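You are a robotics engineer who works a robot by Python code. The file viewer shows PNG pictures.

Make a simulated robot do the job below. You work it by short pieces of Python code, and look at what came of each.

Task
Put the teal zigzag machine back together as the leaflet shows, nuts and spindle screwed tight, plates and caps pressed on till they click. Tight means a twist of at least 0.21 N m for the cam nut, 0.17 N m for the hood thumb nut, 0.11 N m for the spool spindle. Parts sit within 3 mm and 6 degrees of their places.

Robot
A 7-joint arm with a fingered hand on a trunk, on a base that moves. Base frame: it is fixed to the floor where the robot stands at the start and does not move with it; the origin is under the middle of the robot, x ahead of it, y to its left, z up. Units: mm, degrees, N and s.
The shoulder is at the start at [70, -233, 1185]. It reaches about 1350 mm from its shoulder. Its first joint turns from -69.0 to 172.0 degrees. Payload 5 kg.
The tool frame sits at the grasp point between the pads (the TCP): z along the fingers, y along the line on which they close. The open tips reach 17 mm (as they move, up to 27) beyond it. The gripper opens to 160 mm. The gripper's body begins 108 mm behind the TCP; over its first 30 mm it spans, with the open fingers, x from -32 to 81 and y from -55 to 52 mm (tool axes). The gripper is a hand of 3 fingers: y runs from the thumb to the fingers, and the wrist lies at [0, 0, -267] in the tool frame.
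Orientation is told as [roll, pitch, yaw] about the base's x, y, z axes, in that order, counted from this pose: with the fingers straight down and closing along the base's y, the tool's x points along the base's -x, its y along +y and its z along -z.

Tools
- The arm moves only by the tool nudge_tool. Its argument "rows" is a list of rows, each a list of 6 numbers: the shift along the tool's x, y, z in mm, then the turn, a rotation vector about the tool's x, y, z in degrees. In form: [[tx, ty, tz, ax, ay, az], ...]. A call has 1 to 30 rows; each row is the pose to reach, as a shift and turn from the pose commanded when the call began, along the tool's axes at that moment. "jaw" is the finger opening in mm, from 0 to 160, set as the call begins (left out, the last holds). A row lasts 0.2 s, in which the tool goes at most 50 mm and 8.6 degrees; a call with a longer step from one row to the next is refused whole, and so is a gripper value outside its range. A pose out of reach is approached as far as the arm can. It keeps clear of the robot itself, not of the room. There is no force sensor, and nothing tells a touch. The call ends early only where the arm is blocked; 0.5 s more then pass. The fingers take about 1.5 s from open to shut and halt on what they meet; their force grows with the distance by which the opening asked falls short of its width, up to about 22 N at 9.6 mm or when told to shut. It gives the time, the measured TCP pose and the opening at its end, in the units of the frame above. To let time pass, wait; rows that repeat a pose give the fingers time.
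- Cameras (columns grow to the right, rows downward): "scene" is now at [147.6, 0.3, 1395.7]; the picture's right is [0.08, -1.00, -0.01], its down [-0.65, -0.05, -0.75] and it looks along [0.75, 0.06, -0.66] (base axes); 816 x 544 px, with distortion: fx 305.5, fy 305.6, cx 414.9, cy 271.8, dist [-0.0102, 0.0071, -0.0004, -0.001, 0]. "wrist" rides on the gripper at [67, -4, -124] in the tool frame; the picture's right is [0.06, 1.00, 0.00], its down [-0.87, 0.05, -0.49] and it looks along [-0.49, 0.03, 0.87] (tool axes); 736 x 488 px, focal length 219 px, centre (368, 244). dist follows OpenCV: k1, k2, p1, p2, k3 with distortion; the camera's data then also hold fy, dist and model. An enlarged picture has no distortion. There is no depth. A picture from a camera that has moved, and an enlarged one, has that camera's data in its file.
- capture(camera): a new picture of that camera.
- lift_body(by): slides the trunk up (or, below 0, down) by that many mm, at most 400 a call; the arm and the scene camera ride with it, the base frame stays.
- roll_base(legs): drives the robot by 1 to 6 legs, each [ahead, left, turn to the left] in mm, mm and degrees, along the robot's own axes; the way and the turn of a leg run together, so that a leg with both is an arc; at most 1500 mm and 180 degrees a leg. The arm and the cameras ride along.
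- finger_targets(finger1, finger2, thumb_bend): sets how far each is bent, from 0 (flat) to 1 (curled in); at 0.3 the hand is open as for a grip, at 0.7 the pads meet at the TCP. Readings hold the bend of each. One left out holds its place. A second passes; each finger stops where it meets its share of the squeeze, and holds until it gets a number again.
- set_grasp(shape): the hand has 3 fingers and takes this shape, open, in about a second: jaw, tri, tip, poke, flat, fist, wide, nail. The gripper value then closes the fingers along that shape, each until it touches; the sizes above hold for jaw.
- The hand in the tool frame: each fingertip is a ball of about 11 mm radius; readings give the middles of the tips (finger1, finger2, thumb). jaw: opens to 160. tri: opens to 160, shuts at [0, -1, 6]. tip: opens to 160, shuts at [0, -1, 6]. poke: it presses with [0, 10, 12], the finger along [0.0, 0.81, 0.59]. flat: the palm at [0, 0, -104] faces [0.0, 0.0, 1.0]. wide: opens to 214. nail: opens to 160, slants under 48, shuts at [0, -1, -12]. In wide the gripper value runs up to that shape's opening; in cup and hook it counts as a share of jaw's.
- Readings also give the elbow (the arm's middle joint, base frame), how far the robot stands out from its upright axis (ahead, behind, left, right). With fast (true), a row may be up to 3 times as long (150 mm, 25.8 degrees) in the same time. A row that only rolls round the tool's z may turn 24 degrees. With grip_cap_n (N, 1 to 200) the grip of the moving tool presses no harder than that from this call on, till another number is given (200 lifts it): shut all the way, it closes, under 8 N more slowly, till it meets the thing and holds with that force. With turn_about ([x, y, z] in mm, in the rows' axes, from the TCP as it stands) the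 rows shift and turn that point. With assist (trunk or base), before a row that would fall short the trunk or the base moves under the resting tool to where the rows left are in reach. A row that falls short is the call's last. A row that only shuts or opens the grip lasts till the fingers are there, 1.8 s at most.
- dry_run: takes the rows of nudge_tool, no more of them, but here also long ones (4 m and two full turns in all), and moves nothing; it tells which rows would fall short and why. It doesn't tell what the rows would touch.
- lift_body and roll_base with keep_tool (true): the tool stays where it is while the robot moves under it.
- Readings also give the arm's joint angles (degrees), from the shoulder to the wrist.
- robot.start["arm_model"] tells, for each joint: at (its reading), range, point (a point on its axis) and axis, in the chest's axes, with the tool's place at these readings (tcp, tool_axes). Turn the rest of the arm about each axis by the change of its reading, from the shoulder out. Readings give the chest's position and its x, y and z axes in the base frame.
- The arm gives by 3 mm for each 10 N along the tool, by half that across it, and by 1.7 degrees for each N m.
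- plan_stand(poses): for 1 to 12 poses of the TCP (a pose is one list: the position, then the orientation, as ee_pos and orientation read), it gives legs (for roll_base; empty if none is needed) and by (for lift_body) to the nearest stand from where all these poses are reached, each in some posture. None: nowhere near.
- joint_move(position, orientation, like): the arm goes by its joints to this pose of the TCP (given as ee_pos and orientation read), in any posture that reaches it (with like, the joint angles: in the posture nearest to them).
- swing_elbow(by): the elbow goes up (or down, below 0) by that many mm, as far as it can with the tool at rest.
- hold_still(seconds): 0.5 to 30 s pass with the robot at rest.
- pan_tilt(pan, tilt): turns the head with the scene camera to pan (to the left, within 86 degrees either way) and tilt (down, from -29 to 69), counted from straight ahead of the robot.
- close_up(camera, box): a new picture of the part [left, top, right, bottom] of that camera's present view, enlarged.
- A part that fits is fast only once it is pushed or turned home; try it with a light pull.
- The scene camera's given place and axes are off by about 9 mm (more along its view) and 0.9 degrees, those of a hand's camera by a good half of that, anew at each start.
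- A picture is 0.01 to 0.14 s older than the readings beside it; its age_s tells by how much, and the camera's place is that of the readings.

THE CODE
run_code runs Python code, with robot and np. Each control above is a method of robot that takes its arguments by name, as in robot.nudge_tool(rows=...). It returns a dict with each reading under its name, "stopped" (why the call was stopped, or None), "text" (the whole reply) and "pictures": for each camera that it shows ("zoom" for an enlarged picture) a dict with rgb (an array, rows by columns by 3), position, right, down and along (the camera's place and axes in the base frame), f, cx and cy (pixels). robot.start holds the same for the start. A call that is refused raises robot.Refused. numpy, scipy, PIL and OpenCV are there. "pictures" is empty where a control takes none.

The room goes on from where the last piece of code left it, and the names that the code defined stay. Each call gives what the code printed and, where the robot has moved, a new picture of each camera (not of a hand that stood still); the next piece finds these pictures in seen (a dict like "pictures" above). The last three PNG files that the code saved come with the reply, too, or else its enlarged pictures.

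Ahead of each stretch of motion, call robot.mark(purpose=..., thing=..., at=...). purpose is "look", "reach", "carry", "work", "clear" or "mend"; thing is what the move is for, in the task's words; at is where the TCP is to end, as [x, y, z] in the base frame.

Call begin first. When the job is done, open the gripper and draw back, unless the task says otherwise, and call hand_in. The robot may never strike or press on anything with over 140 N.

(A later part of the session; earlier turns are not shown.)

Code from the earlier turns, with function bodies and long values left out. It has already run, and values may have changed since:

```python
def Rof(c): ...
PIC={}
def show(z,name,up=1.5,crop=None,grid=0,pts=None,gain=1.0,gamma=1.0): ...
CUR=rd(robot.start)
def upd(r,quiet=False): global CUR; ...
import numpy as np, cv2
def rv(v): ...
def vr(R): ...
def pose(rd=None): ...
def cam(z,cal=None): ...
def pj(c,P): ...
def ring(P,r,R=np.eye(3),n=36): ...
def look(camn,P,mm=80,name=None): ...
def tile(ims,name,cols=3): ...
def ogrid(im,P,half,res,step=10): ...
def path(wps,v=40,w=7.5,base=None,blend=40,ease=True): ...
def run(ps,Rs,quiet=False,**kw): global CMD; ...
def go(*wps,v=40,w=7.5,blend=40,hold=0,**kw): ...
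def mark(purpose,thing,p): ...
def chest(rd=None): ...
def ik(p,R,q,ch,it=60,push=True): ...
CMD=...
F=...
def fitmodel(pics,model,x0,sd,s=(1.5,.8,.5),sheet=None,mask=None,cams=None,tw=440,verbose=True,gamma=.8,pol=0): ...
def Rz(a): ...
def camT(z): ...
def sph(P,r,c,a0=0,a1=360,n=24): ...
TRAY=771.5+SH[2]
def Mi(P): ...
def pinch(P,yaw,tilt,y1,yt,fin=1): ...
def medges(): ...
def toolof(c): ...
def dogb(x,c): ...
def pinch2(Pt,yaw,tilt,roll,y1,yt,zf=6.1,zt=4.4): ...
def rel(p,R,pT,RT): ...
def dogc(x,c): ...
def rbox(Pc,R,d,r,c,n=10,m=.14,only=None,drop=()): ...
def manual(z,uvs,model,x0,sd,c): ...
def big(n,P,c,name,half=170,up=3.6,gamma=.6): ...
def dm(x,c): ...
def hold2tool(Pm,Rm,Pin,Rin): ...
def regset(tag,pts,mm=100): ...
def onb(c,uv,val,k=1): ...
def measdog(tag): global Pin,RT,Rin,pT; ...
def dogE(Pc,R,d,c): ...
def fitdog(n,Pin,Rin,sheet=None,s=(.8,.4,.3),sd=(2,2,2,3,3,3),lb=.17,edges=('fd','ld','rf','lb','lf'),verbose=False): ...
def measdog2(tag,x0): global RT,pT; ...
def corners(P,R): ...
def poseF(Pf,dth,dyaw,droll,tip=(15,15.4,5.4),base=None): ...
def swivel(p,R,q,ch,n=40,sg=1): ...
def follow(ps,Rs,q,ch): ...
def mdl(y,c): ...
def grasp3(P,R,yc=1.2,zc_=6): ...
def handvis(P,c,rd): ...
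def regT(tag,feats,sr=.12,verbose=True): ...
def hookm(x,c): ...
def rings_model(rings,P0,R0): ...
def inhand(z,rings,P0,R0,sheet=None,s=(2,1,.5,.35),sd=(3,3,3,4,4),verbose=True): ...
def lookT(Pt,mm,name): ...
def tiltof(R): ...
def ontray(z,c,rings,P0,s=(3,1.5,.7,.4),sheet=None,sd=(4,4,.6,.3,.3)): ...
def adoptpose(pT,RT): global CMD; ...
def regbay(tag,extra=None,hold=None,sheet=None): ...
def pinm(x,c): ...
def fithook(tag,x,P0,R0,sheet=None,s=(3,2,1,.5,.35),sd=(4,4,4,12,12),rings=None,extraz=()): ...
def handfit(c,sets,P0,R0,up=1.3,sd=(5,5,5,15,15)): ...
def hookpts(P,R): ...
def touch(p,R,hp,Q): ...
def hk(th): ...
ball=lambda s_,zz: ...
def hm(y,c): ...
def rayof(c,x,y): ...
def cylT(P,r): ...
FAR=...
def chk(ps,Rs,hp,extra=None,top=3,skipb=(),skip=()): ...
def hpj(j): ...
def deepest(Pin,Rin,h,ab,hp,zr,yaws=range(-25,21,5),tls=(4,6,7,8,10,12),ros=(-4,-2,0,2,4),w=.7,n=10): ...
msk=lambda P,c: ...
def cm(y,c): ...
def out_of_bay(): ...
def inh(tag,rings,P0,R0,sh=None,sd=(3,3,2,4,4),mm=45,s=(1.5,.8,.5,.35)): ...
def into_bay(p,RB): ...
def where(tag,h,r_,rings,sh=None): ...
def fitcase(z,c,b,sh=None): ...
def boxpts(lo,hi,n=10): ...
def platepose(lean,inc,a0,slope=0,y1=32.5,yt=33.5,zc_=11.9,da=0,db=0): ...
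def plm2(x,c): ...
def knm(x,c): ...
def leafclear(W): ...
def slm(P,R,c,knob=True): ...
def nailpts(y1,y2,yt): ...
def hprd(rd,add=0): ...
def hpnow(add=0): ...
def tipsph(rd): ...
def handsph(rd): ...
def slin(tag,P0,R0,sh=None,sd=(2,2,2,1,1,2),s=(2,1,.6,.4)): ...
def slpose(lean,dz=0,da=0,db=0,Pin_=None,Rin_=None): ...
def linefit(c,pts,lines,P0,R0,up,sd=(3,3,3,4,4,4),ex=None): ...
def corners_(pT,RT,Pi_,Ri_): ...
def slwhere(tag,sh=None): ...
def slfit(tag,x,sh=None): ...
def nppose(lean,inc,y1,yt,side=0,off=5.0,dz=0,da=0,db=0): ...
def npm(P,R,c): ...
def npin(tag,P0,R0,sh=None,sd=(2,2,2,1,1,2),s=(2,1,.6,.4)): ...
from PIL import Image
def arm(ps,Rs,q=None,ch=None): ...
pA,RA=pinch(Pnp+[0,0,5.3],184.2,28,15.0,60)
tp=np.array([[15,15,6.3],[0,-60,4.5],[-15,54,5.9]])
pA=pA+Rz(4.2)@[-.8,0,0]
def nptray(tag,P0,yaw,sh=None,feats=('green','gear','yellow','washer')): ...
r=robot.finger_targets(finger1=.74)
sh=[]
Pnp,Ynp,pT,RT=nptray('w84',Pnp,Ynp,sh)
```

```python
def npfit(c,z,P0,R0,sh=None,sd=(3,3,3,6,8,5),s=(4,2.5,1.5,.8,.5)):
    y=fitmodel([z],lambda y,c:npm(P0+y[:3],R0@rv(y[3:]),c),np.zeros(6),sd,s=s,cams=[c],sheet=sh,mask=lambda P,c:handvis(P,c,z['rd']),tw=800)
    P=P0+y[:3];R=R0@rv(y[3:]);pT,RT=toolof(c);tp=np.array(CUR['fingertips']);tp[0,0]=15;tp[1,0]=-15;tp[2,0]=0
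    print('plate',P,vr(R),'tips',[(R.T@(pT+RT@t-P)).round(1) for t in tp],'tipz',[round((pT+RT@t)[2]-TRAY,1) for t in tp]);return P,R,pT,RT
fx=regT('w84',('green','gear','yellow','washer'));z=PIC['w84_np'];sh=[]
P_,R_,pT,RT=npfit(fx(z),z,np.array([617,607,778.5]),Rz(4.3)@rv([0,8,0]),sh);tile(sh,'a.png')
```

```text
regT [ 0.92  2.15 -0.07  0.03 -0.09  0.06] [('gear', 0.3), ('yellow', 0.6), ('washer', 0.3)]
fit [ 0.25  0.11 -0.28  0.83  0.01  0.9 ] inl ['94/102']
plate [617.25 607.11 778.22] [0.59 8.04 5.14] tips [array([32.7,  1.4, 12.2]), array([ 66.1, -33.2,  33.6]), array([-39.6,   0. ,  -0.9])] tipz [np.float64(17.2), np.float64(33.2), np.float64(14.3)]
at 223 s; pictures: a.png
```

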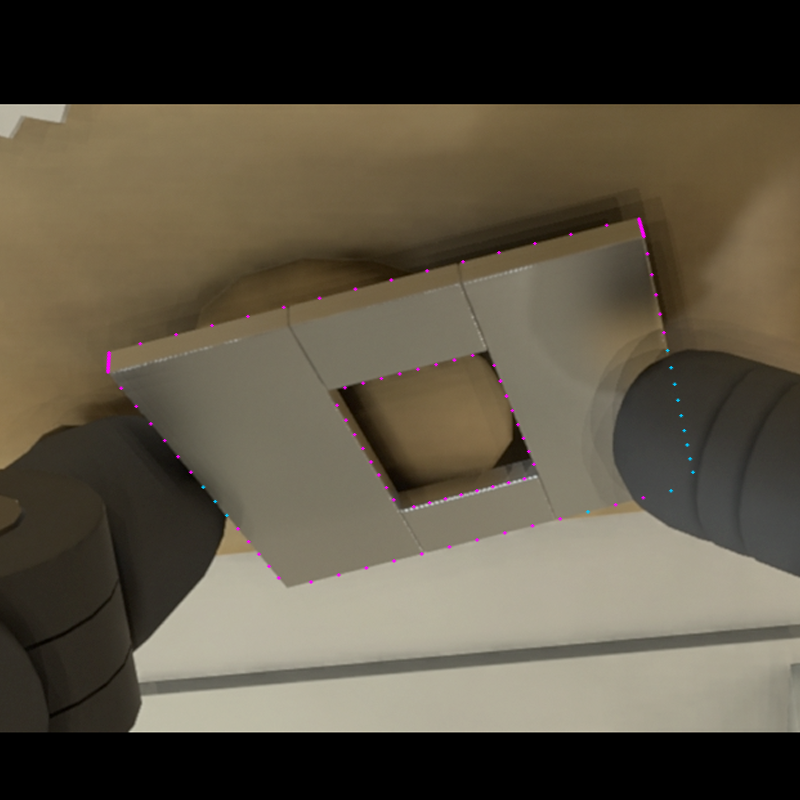

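```python
keys=[k for k in PIC if k[0]=='w' and k.split('_')[0][1:].isdigit() and int(k.split('_')[0][1:])>=70]
print(keys)
last=None
for k in keys:
    rd_=PIC[k]['rd']
    if rd_['time_s']==last: continue
    last=rd_['time_s'];p,R=pose(rd_);tp=np.array(rd_['fingertips'])
    print(k,rd_['time_s'],rd_['shape'],rd_['bend'],tp[0],tp[2],'h',[round((p+R@t)[2]-TRAY,1) for t in tp],'u',[round((p+R@t)[0],1) for t in tp])
z=lookT([15,11,3],45,'w84_f1');z2=lookT([0,-60,5],50,'w84_th')
ims=[]
for zz,t,r_ in((z,CUR['fingertips'][0],10.4),(z2,CUR['fingertips'][2],11.7)):
    c=camT(zz);uv=pj(c,sph(np.array(t),r_,c,0,360,40)[0]);im=(255*(zz['rgb']/255.)**.6).astype(np.uint8).copy()
    for x,y in uv: cv2.circle(im,(int(x),int(y)),2,(255,0,255),-1)
    ims.append(im)
tile(ims,'a.png')
```

```text
['w70', 'w70_r0', 'w70_r1', 'w70_r2', 'w70_a', 'w71', 'w71_r0', 'w71_r1', 'w71_r2', 'w71_a', 'w72', 'w72_green', 'w72_gear', 'w72_yellow', 'w72_washer', 'w72_a', 'w73_a', 'w74_a', 'w75_a', 'w76_a', 'w76', 'w76_green', 'w76_gear', 'w76_yellow', 'w76_washer', 'w77_a', 'w78_a', 'w79_a', 'w80_a', 'w81_a', 'w81', 'w81_green', 'w81_gear', 'w81_yellow', 'w81_washer', 'w81_b', 'w82', 'w83', 'w83_gear', 'w83_yellow', 'w83_washer', 'w83_np', 'w84', 'w84_gear', 'w84_yellow', 'w84_washer', 'w84_np']
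w70 195.9 nail [0.71, 0.7, 0.56] [ 14.5  19.6 -11.6] [ -0.1 -22.1 -14.9] h [np.float64(65.7), np.float64(71.7), np.float64(73.7)] u [np.float64(-66.2), np.float64(-67.9), np.float64(-25.2)]
w71 197.9 nail [0.71, 0.7, 0.56] [ 14.5  19.6 -11.6] [ -0.3 -21.9 -13.4] h [np.float64(97.0), np.float64(103.0), np.float64(103.4)] u [np.float64(-58.7), np.float64(-60.5), np.float64(-17.9)]
w72 205.3 fingers [0.6, 0.49, 0.48] [14.5 30.   6.3] [ -0.2 -56.2   5.1] h [np.float64(46.4), np.float64(61.4), np.float64(45.0)] u [np.float64(651.8), np.float64(670.0), np.float64(564.4)]
w73_a 206.6 fingers [0.6, 0.49, 0.49] [14.5 30.   6.3] [  0.4 -55.1   4.8] h [np.float64(15.8), np.float64(30.7), np.float64(14.6)] u [np.float64(649.8), np.float64(667.8), np.float64(563.6)]
w74_a 207.5 fingers [0.6, 0.49, 0.47] [14.5 30.   6.3] [ -0.3 -57.6   5.8] h [np.float64(13.5), np.float64(27.9), np.float64(13.5)] u [np.float64(651.1), np.float64(669.5), np.float64(562.3)]
w75_a 208.8 fingers [0.6, 0.49, 0.54] [14.5 30.   6.3] [ -0.4 -43.5   5.1] h [np.float64(13.3), np.float64(27.7), np.float64(14.8)] u [np.float64(650.9), np.float64(669.2), np.float64(576.0)]
w76_a 210.1 fingers [0.6, 0.49, 0.56] [14.5 30.   6.3] [  0.1 -40.1   5.5] h [np.float64(20.8), np.float64(35.2), np.float64(22.2)] u [np.float64(650.1), np.float64(668.4), np.float64(578.7)]
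w77_a 213.0 fingers [0.67, 0.49, 0.45] [15.3 16.8  6.4] [  0.3 -66.7   4.8] h [np.float64(20.1), np.float64(37.4), np.float64(19.8)] u [np.float64(655.8), np.float64(687.5), np.float64(571.0)]
w78_a 214.3 fingers [0.67, 0.48, 0.44] [15.3 16.8  6.4] [  0.  -67.1   5.4] h [np.float64(13.9), np.float64(32.4), np.float64(13.0)] u [np.float64(651.7), np.float64(684.7), np.float64(566.6)]
w79_a 215.8 fingers [0.67, 0.48, 0.46] [15.3 16.8  6.4] [  0.  -62.6   5. ] h [np.float64(13.2), np.float64(31.0), np.float64(14.3)] u [np.float64(651.6), np.float64(684.8), np.float64(570.9)]
w80_a 217.8 fingers [0.66, 0.48, 0.5] [15.3 18.1  6.5] [ -0.4 -51.7   4.8] h [np.float64(13.0), np.float64(30.8), np.float64(15.2)] u [np.float64(653.7), np.float64(685.7), np.float64(582.4)]
w81_a 219.3 fingers [0.67, 0.48, 0.53] [15.1 16.2  5.9] [ -0.4 -47.1   5.9] h [np.float64(20.0), np.float64(37.4), np.float64(21.2)] u [np.float64(652.0), np.float64(685.9), np.float64(587.3)]
w83 221.2 fingers [0.64, 0.48, 0.47] [14.7 22.2  6.7] [  0.6 -60.3   5.3] h [np.float64(14.0), np.float64(32.3), np.float64(13.0)] u [np.float64(661.9), np.float64(689.8), np.float64(578.3)]
w84 222.5 fingers [0.71, 0.48, 0.46] [14.7 11.1  2.7] [ -0.3 -60.8   5.1] h [np.float64(16.2), np.float64(32.1), np.float64(13.5)] u [np.float64(650.4), np.float64(689.5), np.float64(577.4)]
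at 223 s; pictures: a.png
```

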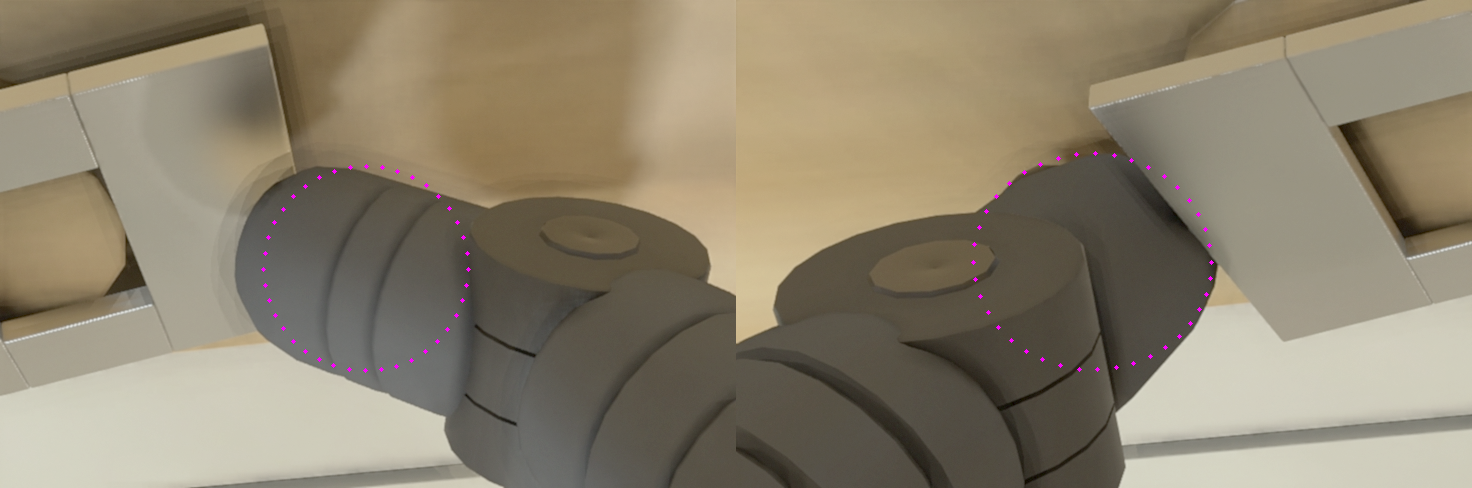

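```python
C0=np.array([617.3,607.1,778.]);P0t,R0t=CMD[0].copy(),CMD[1].copy()
def twist(a,Cn): 
    Q=Rz(a);return np.array([Cn[0],Cn[1],778.])+Q@(P0t-C0),Q@R0t
pe,Re=twist(-70,(607,601));mark('work','needle plate',pe)
go(twist(-12,(613,606)),twist(-28,(609.5,604.5)),v=6,w=4)
print(CUR['fingertips'],CUR['bend'])
fx=regT('w85',('green','gear','yellow','washer','purple'));z=look('wrist',[609.5,604.5,778],110,'w85_np');sh=[]
P_,R_,pT,RT=npfit(fx(z),z,np.array([609.5,604.5,778.]),Rz(5-28)@rv([0,5,0]),sh);tile(sh,'a.png')
```

```text
t 225.7 stop None T [626.33 588.11 793.4 ] ori [6.9, -27.4, 175.1] w 59.0 tips [[15.5, 12.0, 4.3], [-15.4, 54.3, 5.4], [-0.3, -60.8, 5.1]] q [102.4, 52.2, -137.5, 71.6, -77.1, 39.3, -123.8] elb [ 716.58  356.95 1335.1 ]
  err [ 1.55 -1.12 -0.01] [ 0.    0.44 -0.16]
[[15.5, 12.0, 4.3], [-15.4, 54.3, 5.4], [-0.3, -60.8, 5.1]] [0.7, 0.48, 0.46]
regT [ 0.16  2.33 -0.43  0.02 -0.    0.1 ] [('green', 0.7), ('gear', 0.6)]
fit [-0.62 -1.51 -0.88  0.39  1.85  7.82] inl ['26/50']
plate [608.88 602.99 777.12] [  2.08   6.57 -15.18] tips [array([34.8, -2.6, 10.6]), array([ 62.7, -40.6,  32.3]), array([-38.1,   7. ,  -0.1])] tipz [np.float64(15.0), np.float64(32.4), np.float64(13.1)]
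at 226 s; pictures: scene, wrist, a.png
```

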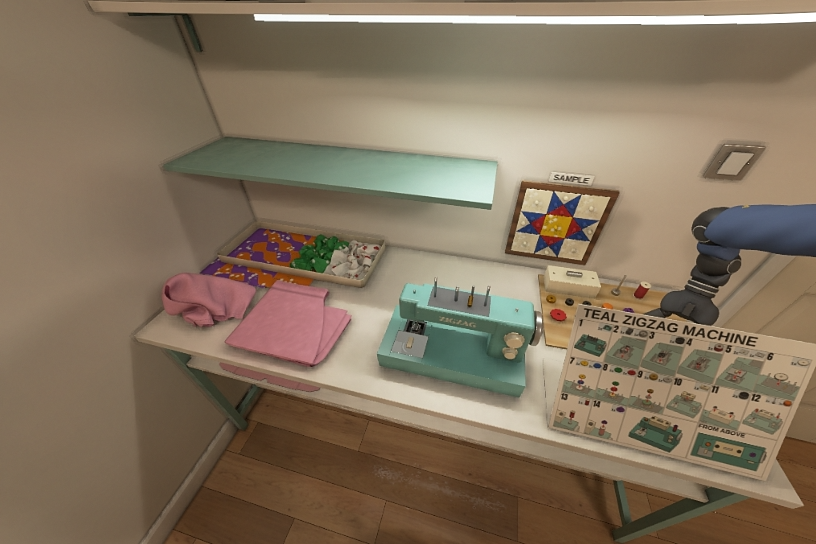

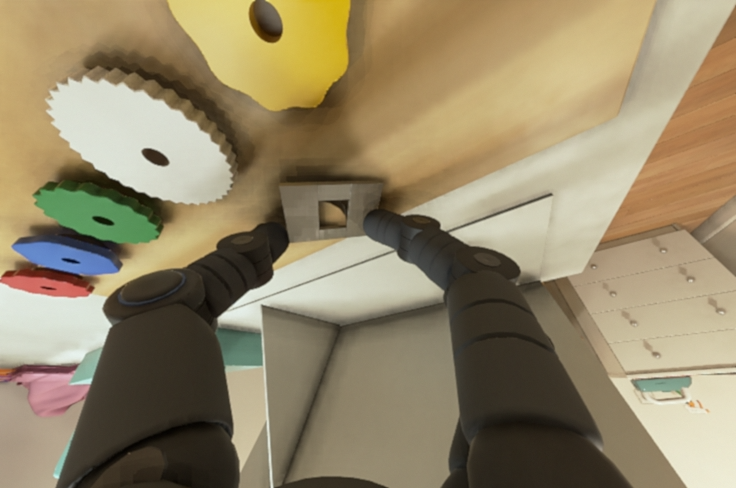

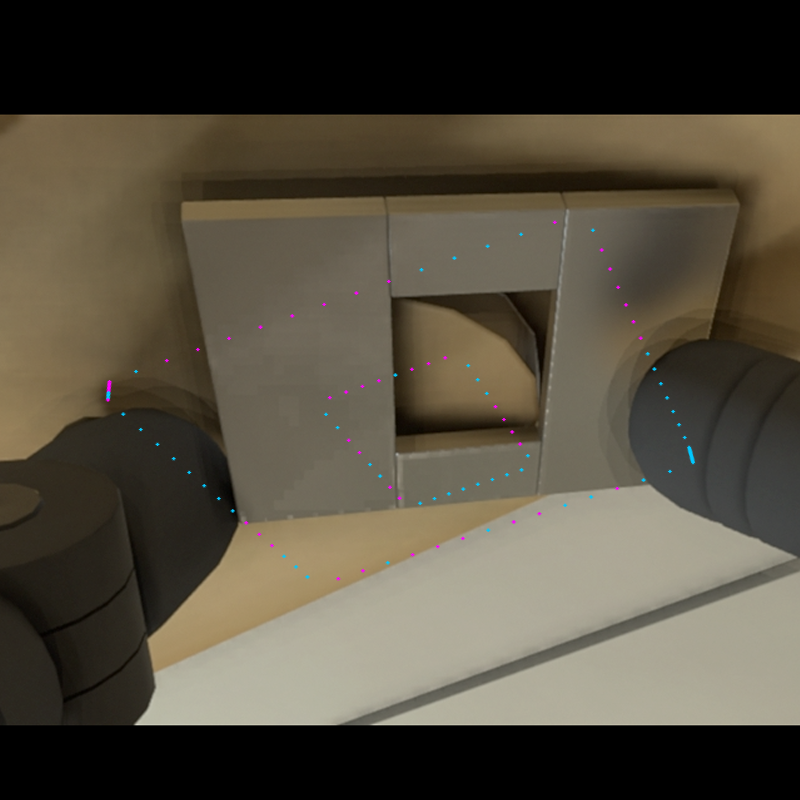

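```python
z=PIC['w85_np'];c=fx(z);show(z,'b.png',up=1.5,grid=50)
ff=lambda x,y:None
print(z['rgb'].shape)
Image.fromarray(og2:=ogrid(cv2.remap(z['rgb'],*[pj(c,np.stack([*np.meshgrid(615+(np.arange(900)-449.5)*.12,610-(np.arange(900)-449.5)*.12),np.full((900,900),777.4)],-1).reshape(-1,3)).reshape(900,900,2).astype(np.float32)[...,k] for k in (0,1)],cv2.INTER_CUBIC),[615,610,777.4],54,.12)).save('a.png')
```

```text
(488, 736, 3)
at 226 s; pictures: b.png, a.png
```

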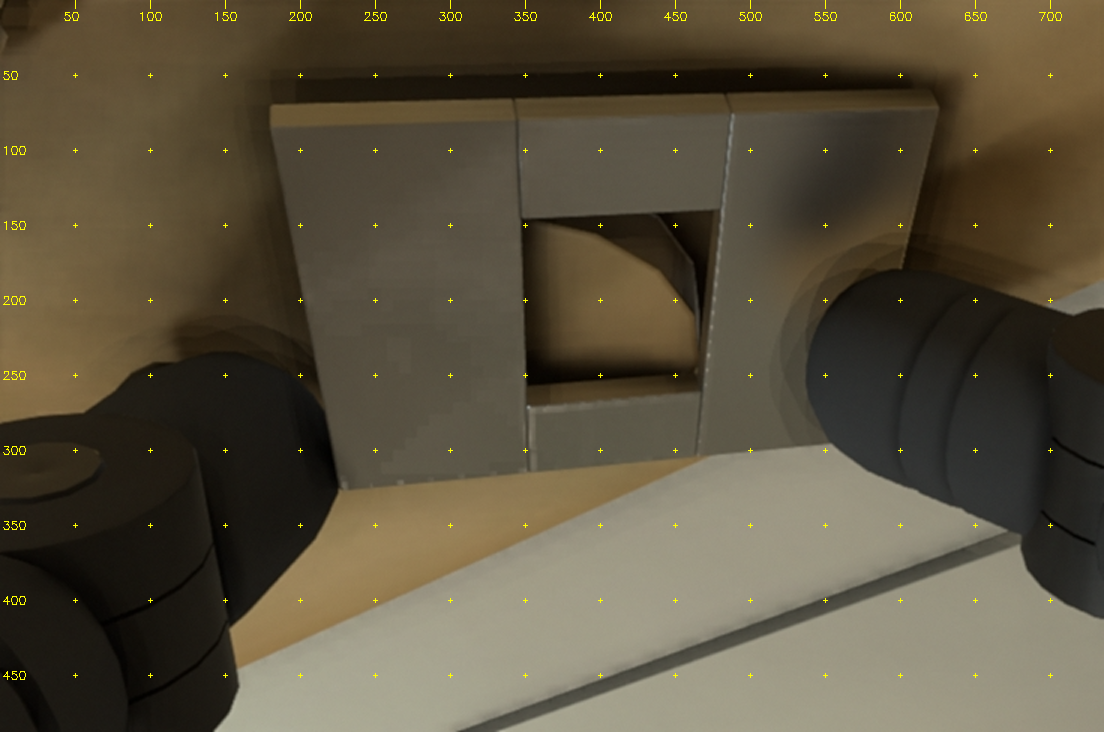

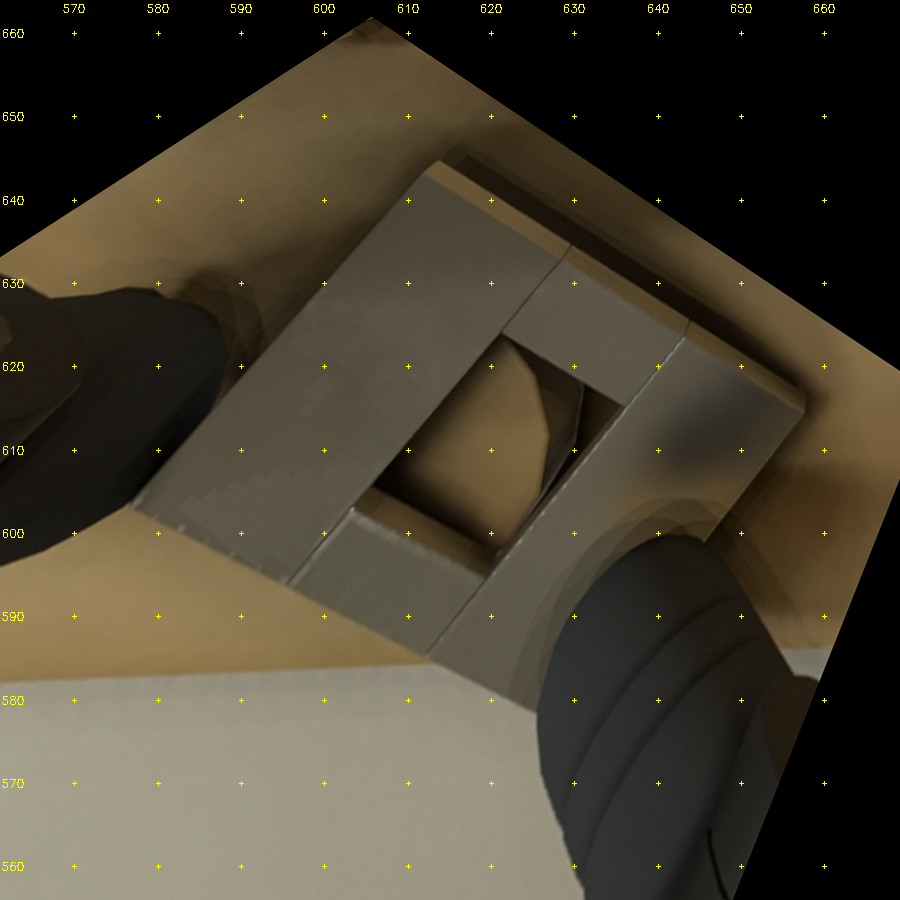

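```python
W_,H_=28.2,22.75
pts=[((-W_,H_,0),(272,128)),((-W_,-H_,0),(341,489)),((W_,H_,0),(938,108)),((-9,-12,0),(528,406)),((9,-12,0),(700,391)),((-9,12,0),(521,218)),((9,12,0),(722,209)),((-W_,H_,-3),(271,105)),((W_,H_,-3),(932,90))]
P1,R1=linefit(c,pts,[],np.array([617,610,778.]),Rz(-35),1.5,sd=(10,10,5,15,15,15))
sh=[];P_,R_,pT,RT=npfit(c,z,P1,R1,sh,s=(1,.6,.4));tile(sh,'a.png')
print('normal',R_[:,2],'corners z',[round((P_+R_@[a*W_,b*H_,-3])[2]-TRAY,1) for a in(-1,1) for b in(-1,1)],'yaw',np.degrees(np.arctan2(R_[1,0],R_[0,0])))
```

```text
px [0, -1, 0, 1, 2, 1, -1, -2, 1, -1, 1, 3, -1, 3, 0, -1, -2, -1]
fit [ 0.21  0.33  0.33 -0.38 -0.1   0.08] inl ['100/107']
plate [619.65 608.61 776.75] [ -2.7   11.26 -40.18] tips [array([27.5,  0.4, 11.6]), array([ 67.9, -23.7,  33.4]), array([-41.8, -21.1,  -4.3])] tipz [np.float64(15.0), np.float64(32.4), np.float64(13.1)]
normal [ 0.2  -0.02  0.98] corners z [np.float64(12.3), np.float64(7.4), np.float64(3.1), np.float64(-1.9)] yaw -40.833040680572246
at 226 s; pictures: a.png
```

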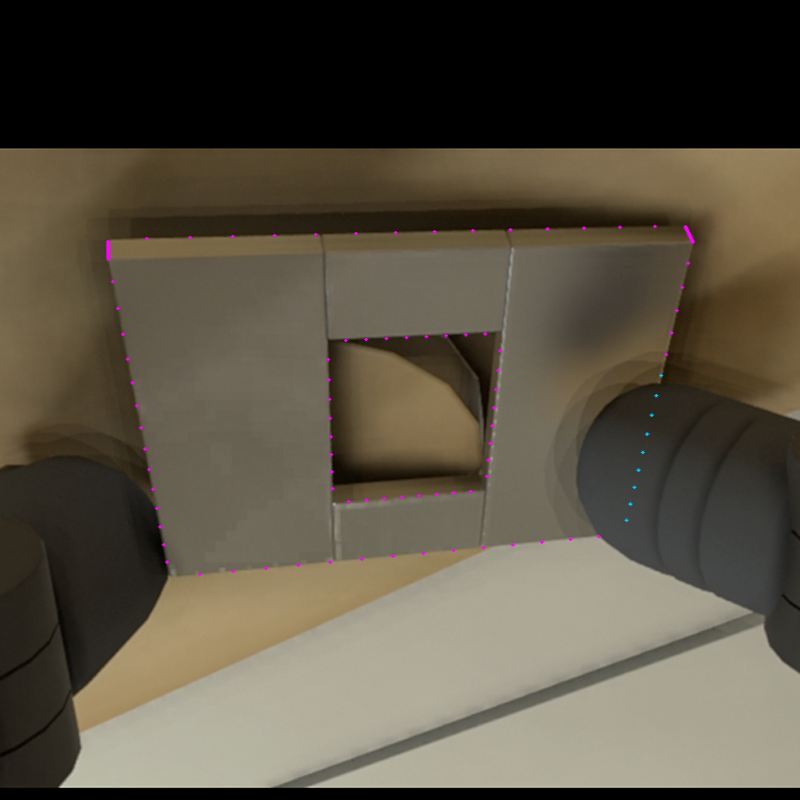

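```python
ft=np.array([15,12,4.3]);f0=CMD[0]+CMD[1]@ft;print(f0,pT+RT@ft);Rs0=CMD[1].copy()
piv=np.array([622,608,f0[2]])+np.r_[(f0-(pT+RT@ft))[:2],0]
wps=[]
for t in(.33,.66,1):
    f=piv+Rz(-27*t)@(f0-piv)*(1+.06*t);R=Rz(-44*t)@Rs0;wps.append((f-R@ft,R))
ps,Rs=path(wps,8,5);o=arm(ps,Rs);print([(round(leafclear(x[3])),round(x[2])) for x in o],o[-1][3][3])
go(*wps,v=8,w=5,blend=5)
print(CUR['fingertips'],CUR['bend'],'leaf',leafclear(ik(*pose(),np.array(CUR['joint angles']),chest(),it=3,push=False)[3]))
fx=regT('w86',('red','blue','green','gear','yellow','washer','purple'));z=look('wrist',[620,606,778],120,'w86_np');c=fx(z);show(z,'b.png',up=1.5,grid=50)
```

```text
[641.99 591.54 784.13] [642.71 590.93 783.53]
[(148, 7), (144, 8), (139, 9), (133, 9), (128, 10), (122, 12), (116, 13), (109, 14), (103, 16), (98, 17), (96, 17)] [ 810.48  264.44 1293.44]
t 228.6 stop None T [618.69 591.52 792.9 ] ori [7.3, -27.4, 130.9] w 61.0 tips [[14.9, 0.8, 0.7], [-15.4, 54.3, 5.4], [-0.3, -73.7, 3.5]] q [97.0, 67.4, -120.9, 79.5, -67.4, 34.7, -78.8] elb [ 813.88  259.17 1292.9 ]
  err [ 0.04 -1.28 -0.51] [-0.04  0.26 -0.17]
[[14.9, 0.8, 0.7], [-15.4, 54.3, 5.4], [-0.3, -73.7, 3.5]] [0.75, 0.48, 0.45] leaf 93.79630936363621
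regT [ 1.78  2.18  1.65  0.01 -0.29  0.33] [('red', 1.4), ('blue', 1.3), ('yellow', 0.9), ('purple', 0.6)]
at 229 s; pictures: scene, wrist, b.png
```

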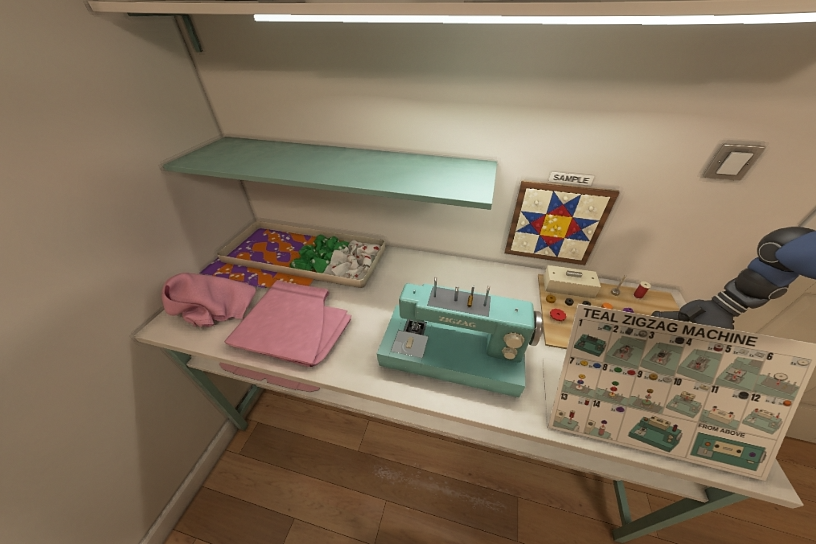

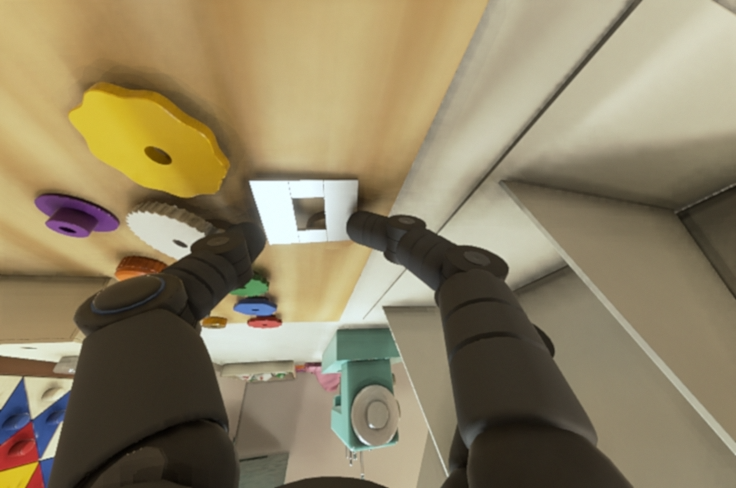

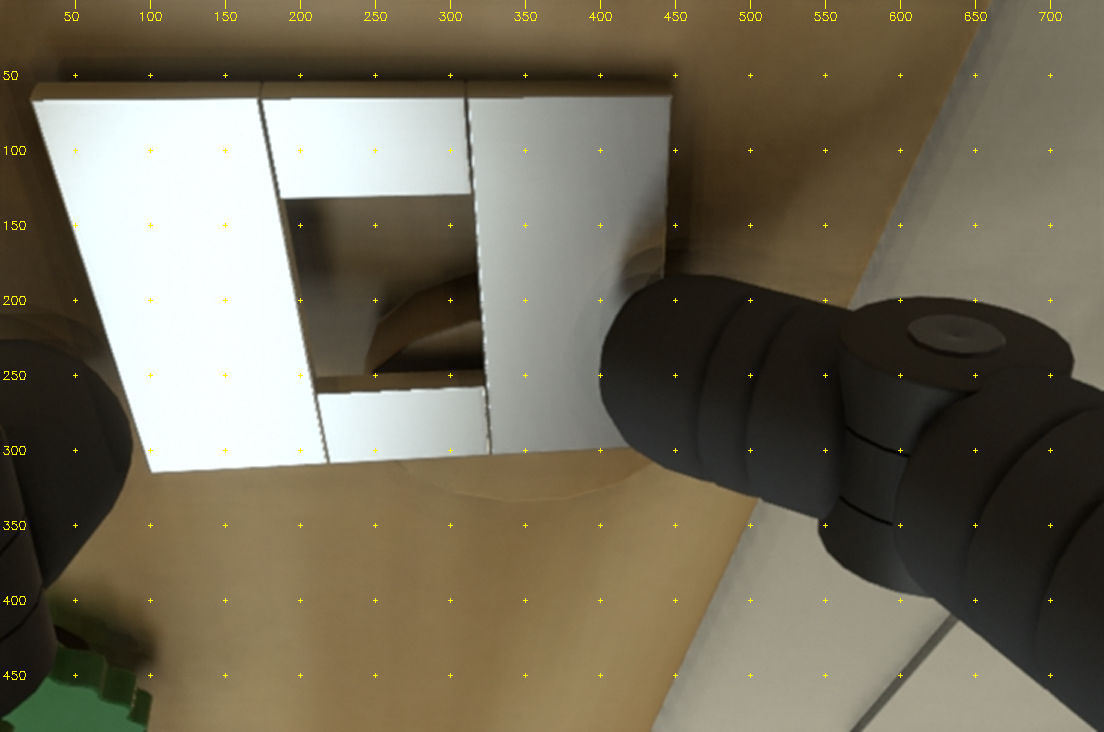

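```python
pts=[((-W_,H_,0),(33,101)),((-W_,-H_,0),(151,472)),((W_,H_,0),(671,96)),((-9,-12,0),(317,393)),((9,-12,0),(485,387)),((-9,12,0),(280,198)),((9,12,0),(470,193)),((-W_,H_,-3),(38,86)),((W_,H_,-3),(669,80))]
P1,R1=linefit(c,pts,[],np.array([620,612,778.]),Rz(-70),1.5,sd=(10,10,5,15,15,15))
sh=[];P_,R_,pT,RT=npfit(c,z,P1,R1,sh,s=(1,.6,.4))
print('normal',R_[:,2],'corners z',[round((P_+R_@[a*W_,b*H_,-3])[2]-TRAY,1) for a in(-1,1) for b in(-1,1)],'yaw',np.degrees(np.arctan2(R_[1,0],R_[0,0])))
print([ (pT+RT@np.array(t)).round(1) for t in CUR['fingertips']])
z2=lookT([0,-75,0],110,'w86_th');c2=fx(z2)
show(z2,'a.png',up=2,gamma=.6,pts=[pj(c2,ring(F['gear'][0],28,n=60)),pj(c2,ring(F['gear'][0],4.2,n=12)),pj(camT(z2),sph(np.array(CUR['fingertips'][2]),11.7,camT(z2),0,360,30)[0])])
r=robot.capture(camera='wrist');print(r.get('fingertips'),r.get('bend'))
```

```text
px [-2, -1, 1, 1, 0, 0, 0, -1, 0, -2, 1, 4, 2, 5, 0, -2, -2, 0]
fit [ 0.82 -0.02  0.59  0.16 -0.13 -0.05] inl ['78/107']
plate [628.35 625.16 777.39] [ -7.59  11.92 -80.29] tips [array([30.7, -2.6,  9.6]), array([ 83.5, -31.3,  22.9]), array([-42.2, -19.9,  -3.4])] tipz [np.float64(16.7), np.float64(32.3), np.float64(12.6)]
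normal [ 0.22 -0.03  0.97] corners z [np.float64(12.7), np.float64(2.9), np.float64(8.9), np.float64(-0.9)] yaw -81.07211558819986
[array([632.7, 594.2, 785.4]), array([615.9, 536.9, 801.1]), array([601.6, 663.5, 781.3])]
None None
at 229 s; pictures: a.png
```

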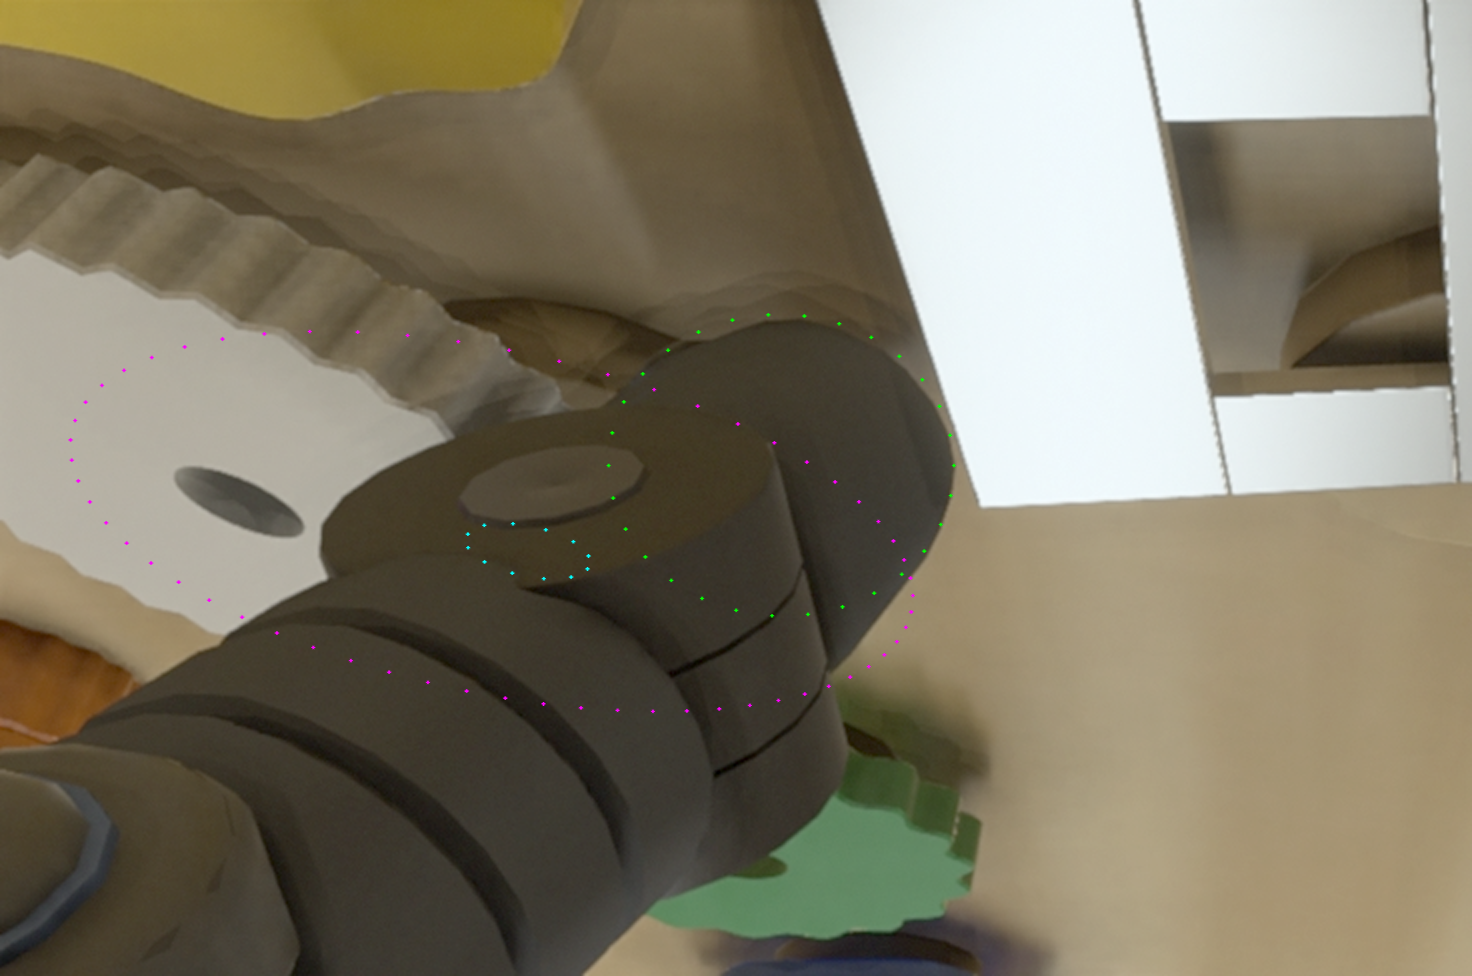

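```python
last=None
for k,zz in PIC.items():
    rd_=zz.get('rd')
    if not rd_ or rd_['time_s']==last or k[0]!='w': continue
    last=rd_['time_s']
    if rd_.get('shape') in('nail',) or 150<last<206: print(k,last,rd_['shape'],rd_['gripper_width'],rd_['bend'],rd_['fingertips'])
print(robot.start['text'][:3000])
```

```text
Traceback (most recent call last):
  File "code196", line 4, in <module>
    if not rd_ or rd_['time_s']==last or k[0]!='w': continue
                  ~~~^^^^^^^^^^
KeyError: 'time_s'
at 229 s; pictures: none, as the robot has not moved
```

```python
last=None
for k,zz in PIC.items():
    rd_=zz.get('rd')
    if not rd_ or rd_.get('time_s',last)==last or k[0]!='w': continue
    last=rd_['time_s']
    if rd_.get('shape') in('nail',) or 150<last<206: print(k,last,rd_['shape'],rd_['gripper_width'],rd_['bend'],rd_['fingertips'])
print([k for k in PIC if k.split('_')[0] in ['w%d'%i for i in range(52,70)]])
```

```text
w50_a 151.5 tip 0.0 [0.72, 0.72, 0.7] [[15.0, 6.0, 5.2], [-15.1, 6.1, 4.8], [-0.5, -7.3, 4.1]]
w51_a 152.4 tip 25.0 [0.64, 0.64, 0.64] [[15.1, 23.3, 6.8], [-15.3, 22.5, 6.9], [0.9, -24.6, 4.5]]
w52_a 153.7 tip 25.5 [0.64, 0.64, 0.63] [[14.5, 23.1, 5.8], [-15.2, 23.0, 6.2], [0.9, -24.6, 4.5]]
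w53_a 154.8 tip 8.1 [0.68, 0.68, 0.68] [[14.7, 14.7, 5.5], [-15.1, 15.5, 6.8], [-0.2, -17.6, 5.0]]
w54_a 156.0 tip 8.1 [0.68, 0.67, 0.68] [[14.7, 14.7, 5.5], [-14.1, 15.3, 6.9], [-0.2, -17.6, 5.0]]
w55 161.6 tip 8.1 [0.68, 0.68, 0.68] [[14.7, 14.7, 5.5], [-15.4, 14.3, 5.5], [-0.2, -17.6, 5.0]]
w56 162.2 tip 8.5 [0.68, 0.68, 0.68] [[14.8, 13.7, 6.4], [-15.4, 14.3, 5.5], [-0.2, -17.6, 5.0]]
w57 162.6 tip 9.0 [0.69, 0.68, 0.68] [[14.7, 13.5, 4.8], [-15.4, 14.3, 5.5], [-0.2, -17.6, 5.0]]
w58 163.5 tip 8.7 [0.68, 0.68, 0.68] [[14.8, 14.3, 5.3], [-15.4, 14.3, 5.5], [-0.2, -17.6, 5.0]]
w59 164.1 tip 8.7 [0.68, 0.68, 0.68] [[14.8, 14.3, 5.3], [-15.4, 14.3, 5.5], [-0.2, -17.6, 5.0]]
w60 165.5 tip 17.0 [0.66, 0.65, 0.66] [[14.8, 19.3, 6.0], [-15.4, 20.9, 7.5], [0.1, -20.5, 5.1]]
w61 170.3 nail 160.1 [0.3, 0.3, 0.29] [[15.2, 90.4, 6.0], [-15.3, 91.6, 5.4], [0.0, -92.0, 4.8]]
w62 176.1 nail 26.9 [0.69, 0.69, 0.54] [[16.2, 24.2, -12.0], [-15.4, 22.7, -12.2], [0.5, -25.8, -14.1]]
w63_a 177.6 nail 26.9 [0.69, 0.69, 0.54] [[16.2, 24.2, -12.0], [-15.4, 22.7, -12.2], [0.5, -25.8, -14.1]]
w64_a 179.6 nail 10.5 [0.73, 0.73, 0.58] [[14.4, 14.9, -12.2], [-15.0, 14.9, -11.6], [0.0, -18.0, -14.5]]
w65_a 180.5 nail 10.1 [0.73, 0.73, 0.58] [[14.4, 14.9, -12.2], [-15.0, 14.9, -11.6], [0.0, -18.0, -14.5]]
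w66 189.0 nail 9.8 [0.73, 0.74, 0.58] [[14.4, 14.9, -12.2], [-14.7, 12.9, -12.2], [0.0, -18.0, -14.5]]
w67 190.0 nail 9.8 [0.73, 0.74, 0.58] [[14.4, 14.9, -12.2], [-14.7, 12.9, -12.2], [0.0, -18.0, -14.5]]
w68 191.5 nail 8.3 [0.73, 0.73, 0.58] [[15.1, 13.1, -12.4], [-14.4, 12.6, -11.4], [0.5, -18.2, -12.2]]
w69 193.0 nail 19.1 [0.71, 0.7, 0.56] [[14.5, 19.6, -11.6], [-15.6, 20.2, -11.6], [-0.1, -22.5, -13.3]]
w70 195.9 nail 21.2 [0.71, 0.7, 0.56] [[14.5, 19.6, -11.6], [-15.6, 20.2, -11.6], [-0.1, -22.1, -14.9]]
w71 197.9 nail 19.9 [0.71, 0.7, 0.56] [[14.5, 19.6, -11.6], [-15.6, 20.2, -11.6], [-0.3, -21.9, -13.4]]
w72 205.3 fingers 72.1 [0.6, 0.49, 0.48] [[14.5, 30.0, 6.3], [-14.4, 52.9, 6.0], [-0.2, -56.2, 5.1]]
['w52_a', 'w52', 'w52_blue', 'w52_green', 'w52_washer', 'w52_nut1', 'w52_nut2', 'w53_a', 'w54_a', 'w55', 'w55_r0', 'w55_r1', 'w55_r2', 'w55_a', 'w56', 'w56_r0', 'w56_r1', 'w56_r2', 'w56_a', 'w57', 'w57_r0', 'w57_r1', 'w57_r2', 'w57_a', 'w58', 'w58_r0', 'w58_r1', 'w58_r2', 'w58_a', 'w59', 'w59_r0', 'w59_r1', 'w59_r2', 'w59_a', 'w60', 'w60_r0', 'w60_r1', 'w60_r2', 'w60_a', 'w60_d', 'w61', 'w61_r0', 'w61_r1', 'w61_r2', 'w61_sl', 'w61_pl', 'w61_pc', 'w61_pr', 'w62', 'w62_yellow', 'w62_washer', 'w62_spool', 'w62_a', 'w62_b', 'w63_a', 'w63_b', 'w63', 'w63_yellow', 'w63_washer', 'w63_spool', 'w64_a', 'w64_b', 'w65_a', 'w65_b', 'w66', 'w66_r0', 'w66_r1', 'w66_r2', 'w66_a', 'w67', 'w67_r0', 'w67_r1', 'w67_r2', 'w67_a', 'w68', 'w68_r0', 'w68_r1', 'w68_r2', 'w68_a', 'w69', 'w69_r0', 'w69_r1', 'w69_r2', 'w69_a']
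at 229 s; pictures: none, as the robot has not moved
```

```python
def onplane(c,uv,zz):
    d=Rof(c)@np.array([(uv[0]-c['cx'])/c['f'],(uv[1]-c['cy'])/c['f'],1]);return c['position']+d*(zz-c['position'][2])/d[2]
c86=fx('w86');c82=cam(PIC['w82']);c85=cam(PIC['w85'])
print('gusset tip R',onplane(c86,(500,181),763),onplane(c82,(396,263),763))
print('gusset tip L',onplane(c86,(384,307),763),onplane(c85,(262,306),763))
print('base edge',onplane(c86,(640,0),763),onplane(c86,(440,250),763),onplane(c85,(552,195),763))
print('back of leaflet foot',onplane(c86,(676,212),763),onplane(c82,(392,314),763))
print('gear hole',onplane(c2,(119,251),783.2))
print('tray edge',[onplane(c86,p,769).round(1) for p in((487,0),(398,195),(345,320))])
show(PIC['w86'],'a.png',up=2,grid=50,gamma=.8)
```

```text
gusset tip R [666.04 510.45 763.  ] [664.74 505.34 763.  ]
gusset tip L [408.84 500.77 763.  ] [406.55 498.32 763.  ]
base edge [743.53 522.94 763.  ] [582.33 503.77 763.  ] [746.97 521.67 763.  ]
back of leaflet foot [669.94 329.64 763.  ] [667.28 314.75 763.  ]
gear hole [593.13 701.92 783.2 ]
tray edge [array([730. , 577.9, 769. ]), array([646.8, 574.1, 769. ]), array([355.3, 553.7, 769. ])]
at 229 s; pictures: a.png
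```

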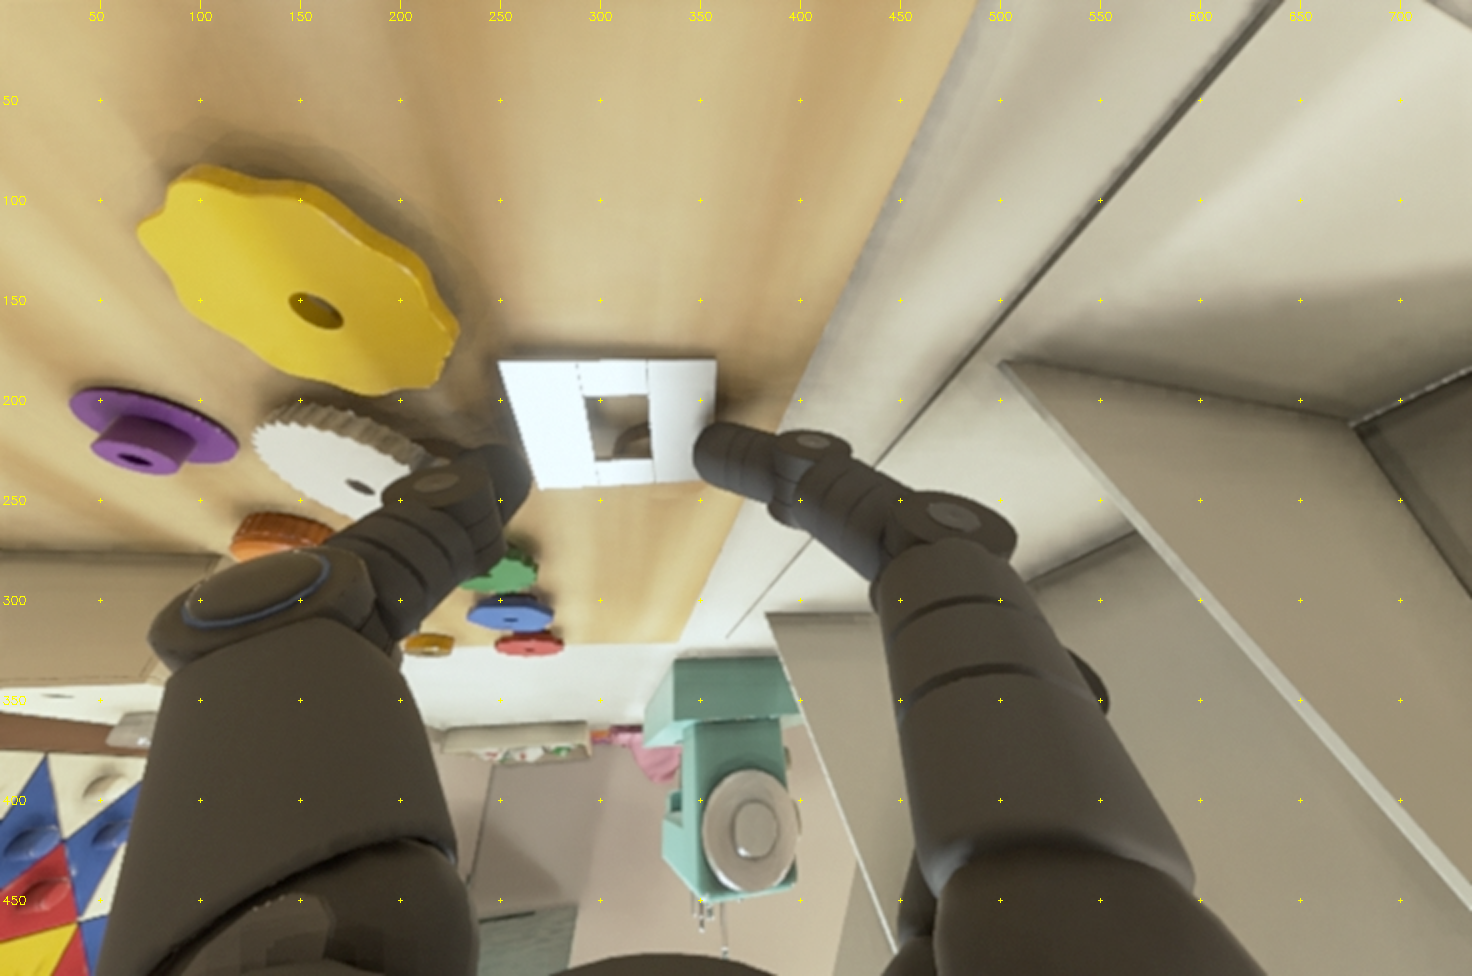

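```python
g=Mi(np.array([666,508,763.]));FAR['gusR']=([g[0]-4,-150,-60],[g[0]+4,g[1],150],0)
pe=CMD[0]+[-21,-19,.3];ps,Rs=path([(pe,CMD[1])],5);print(chk(ps,Rs,hpnow(),skipb=('tray',)),[round(leafclear(x[3])) for x in arm(ps,Rs)])
mark('mend','needle plate',pe);run(ps,Rs)
print(CUR['fingertips'],CUR['bend'])
fx=regT('w87',('red','blue','green','yellow','washer','purple'));z=look('wrist',[608,606,778],130,'w87_np');c=fx(z);show(z,'b.png',up=1.5,grid=50)
```

```text
[(23.8, 'f2m', 'gusR', 2)] [95, 93, 92, 91, 89, 87, 86, 86]
t 230.5 stop None T [597.38 573.87 793.5 ] ori [7.3, -27.4, 130.8] w 66.5 tips [[15.5, -0.2, -0.5], [-15.4, 54.3, 5.4], [0.5, -79.7, 1.9]] q [95.4, 69.0, -118.8, 84.1, -66.1, 32.1, -75.6] elb [ 819.19  245.1  1294.9 ]
  err [-0.26  0.06 -0.21] [-0.04  0.26 -0.27]
[[15.5, -0.2, -0.5], [-15.4, 54.3, 5.4], [0.5, -79.7, 1.9]] [0.75, 0.48, 0.43]
regT [ 2.36  1.81  0.63  0.03 -0.19  0.16] [('red', 1.1), ('yellow', 0.3)]
at 230 s; pictures: scene, wrist, b.png
```

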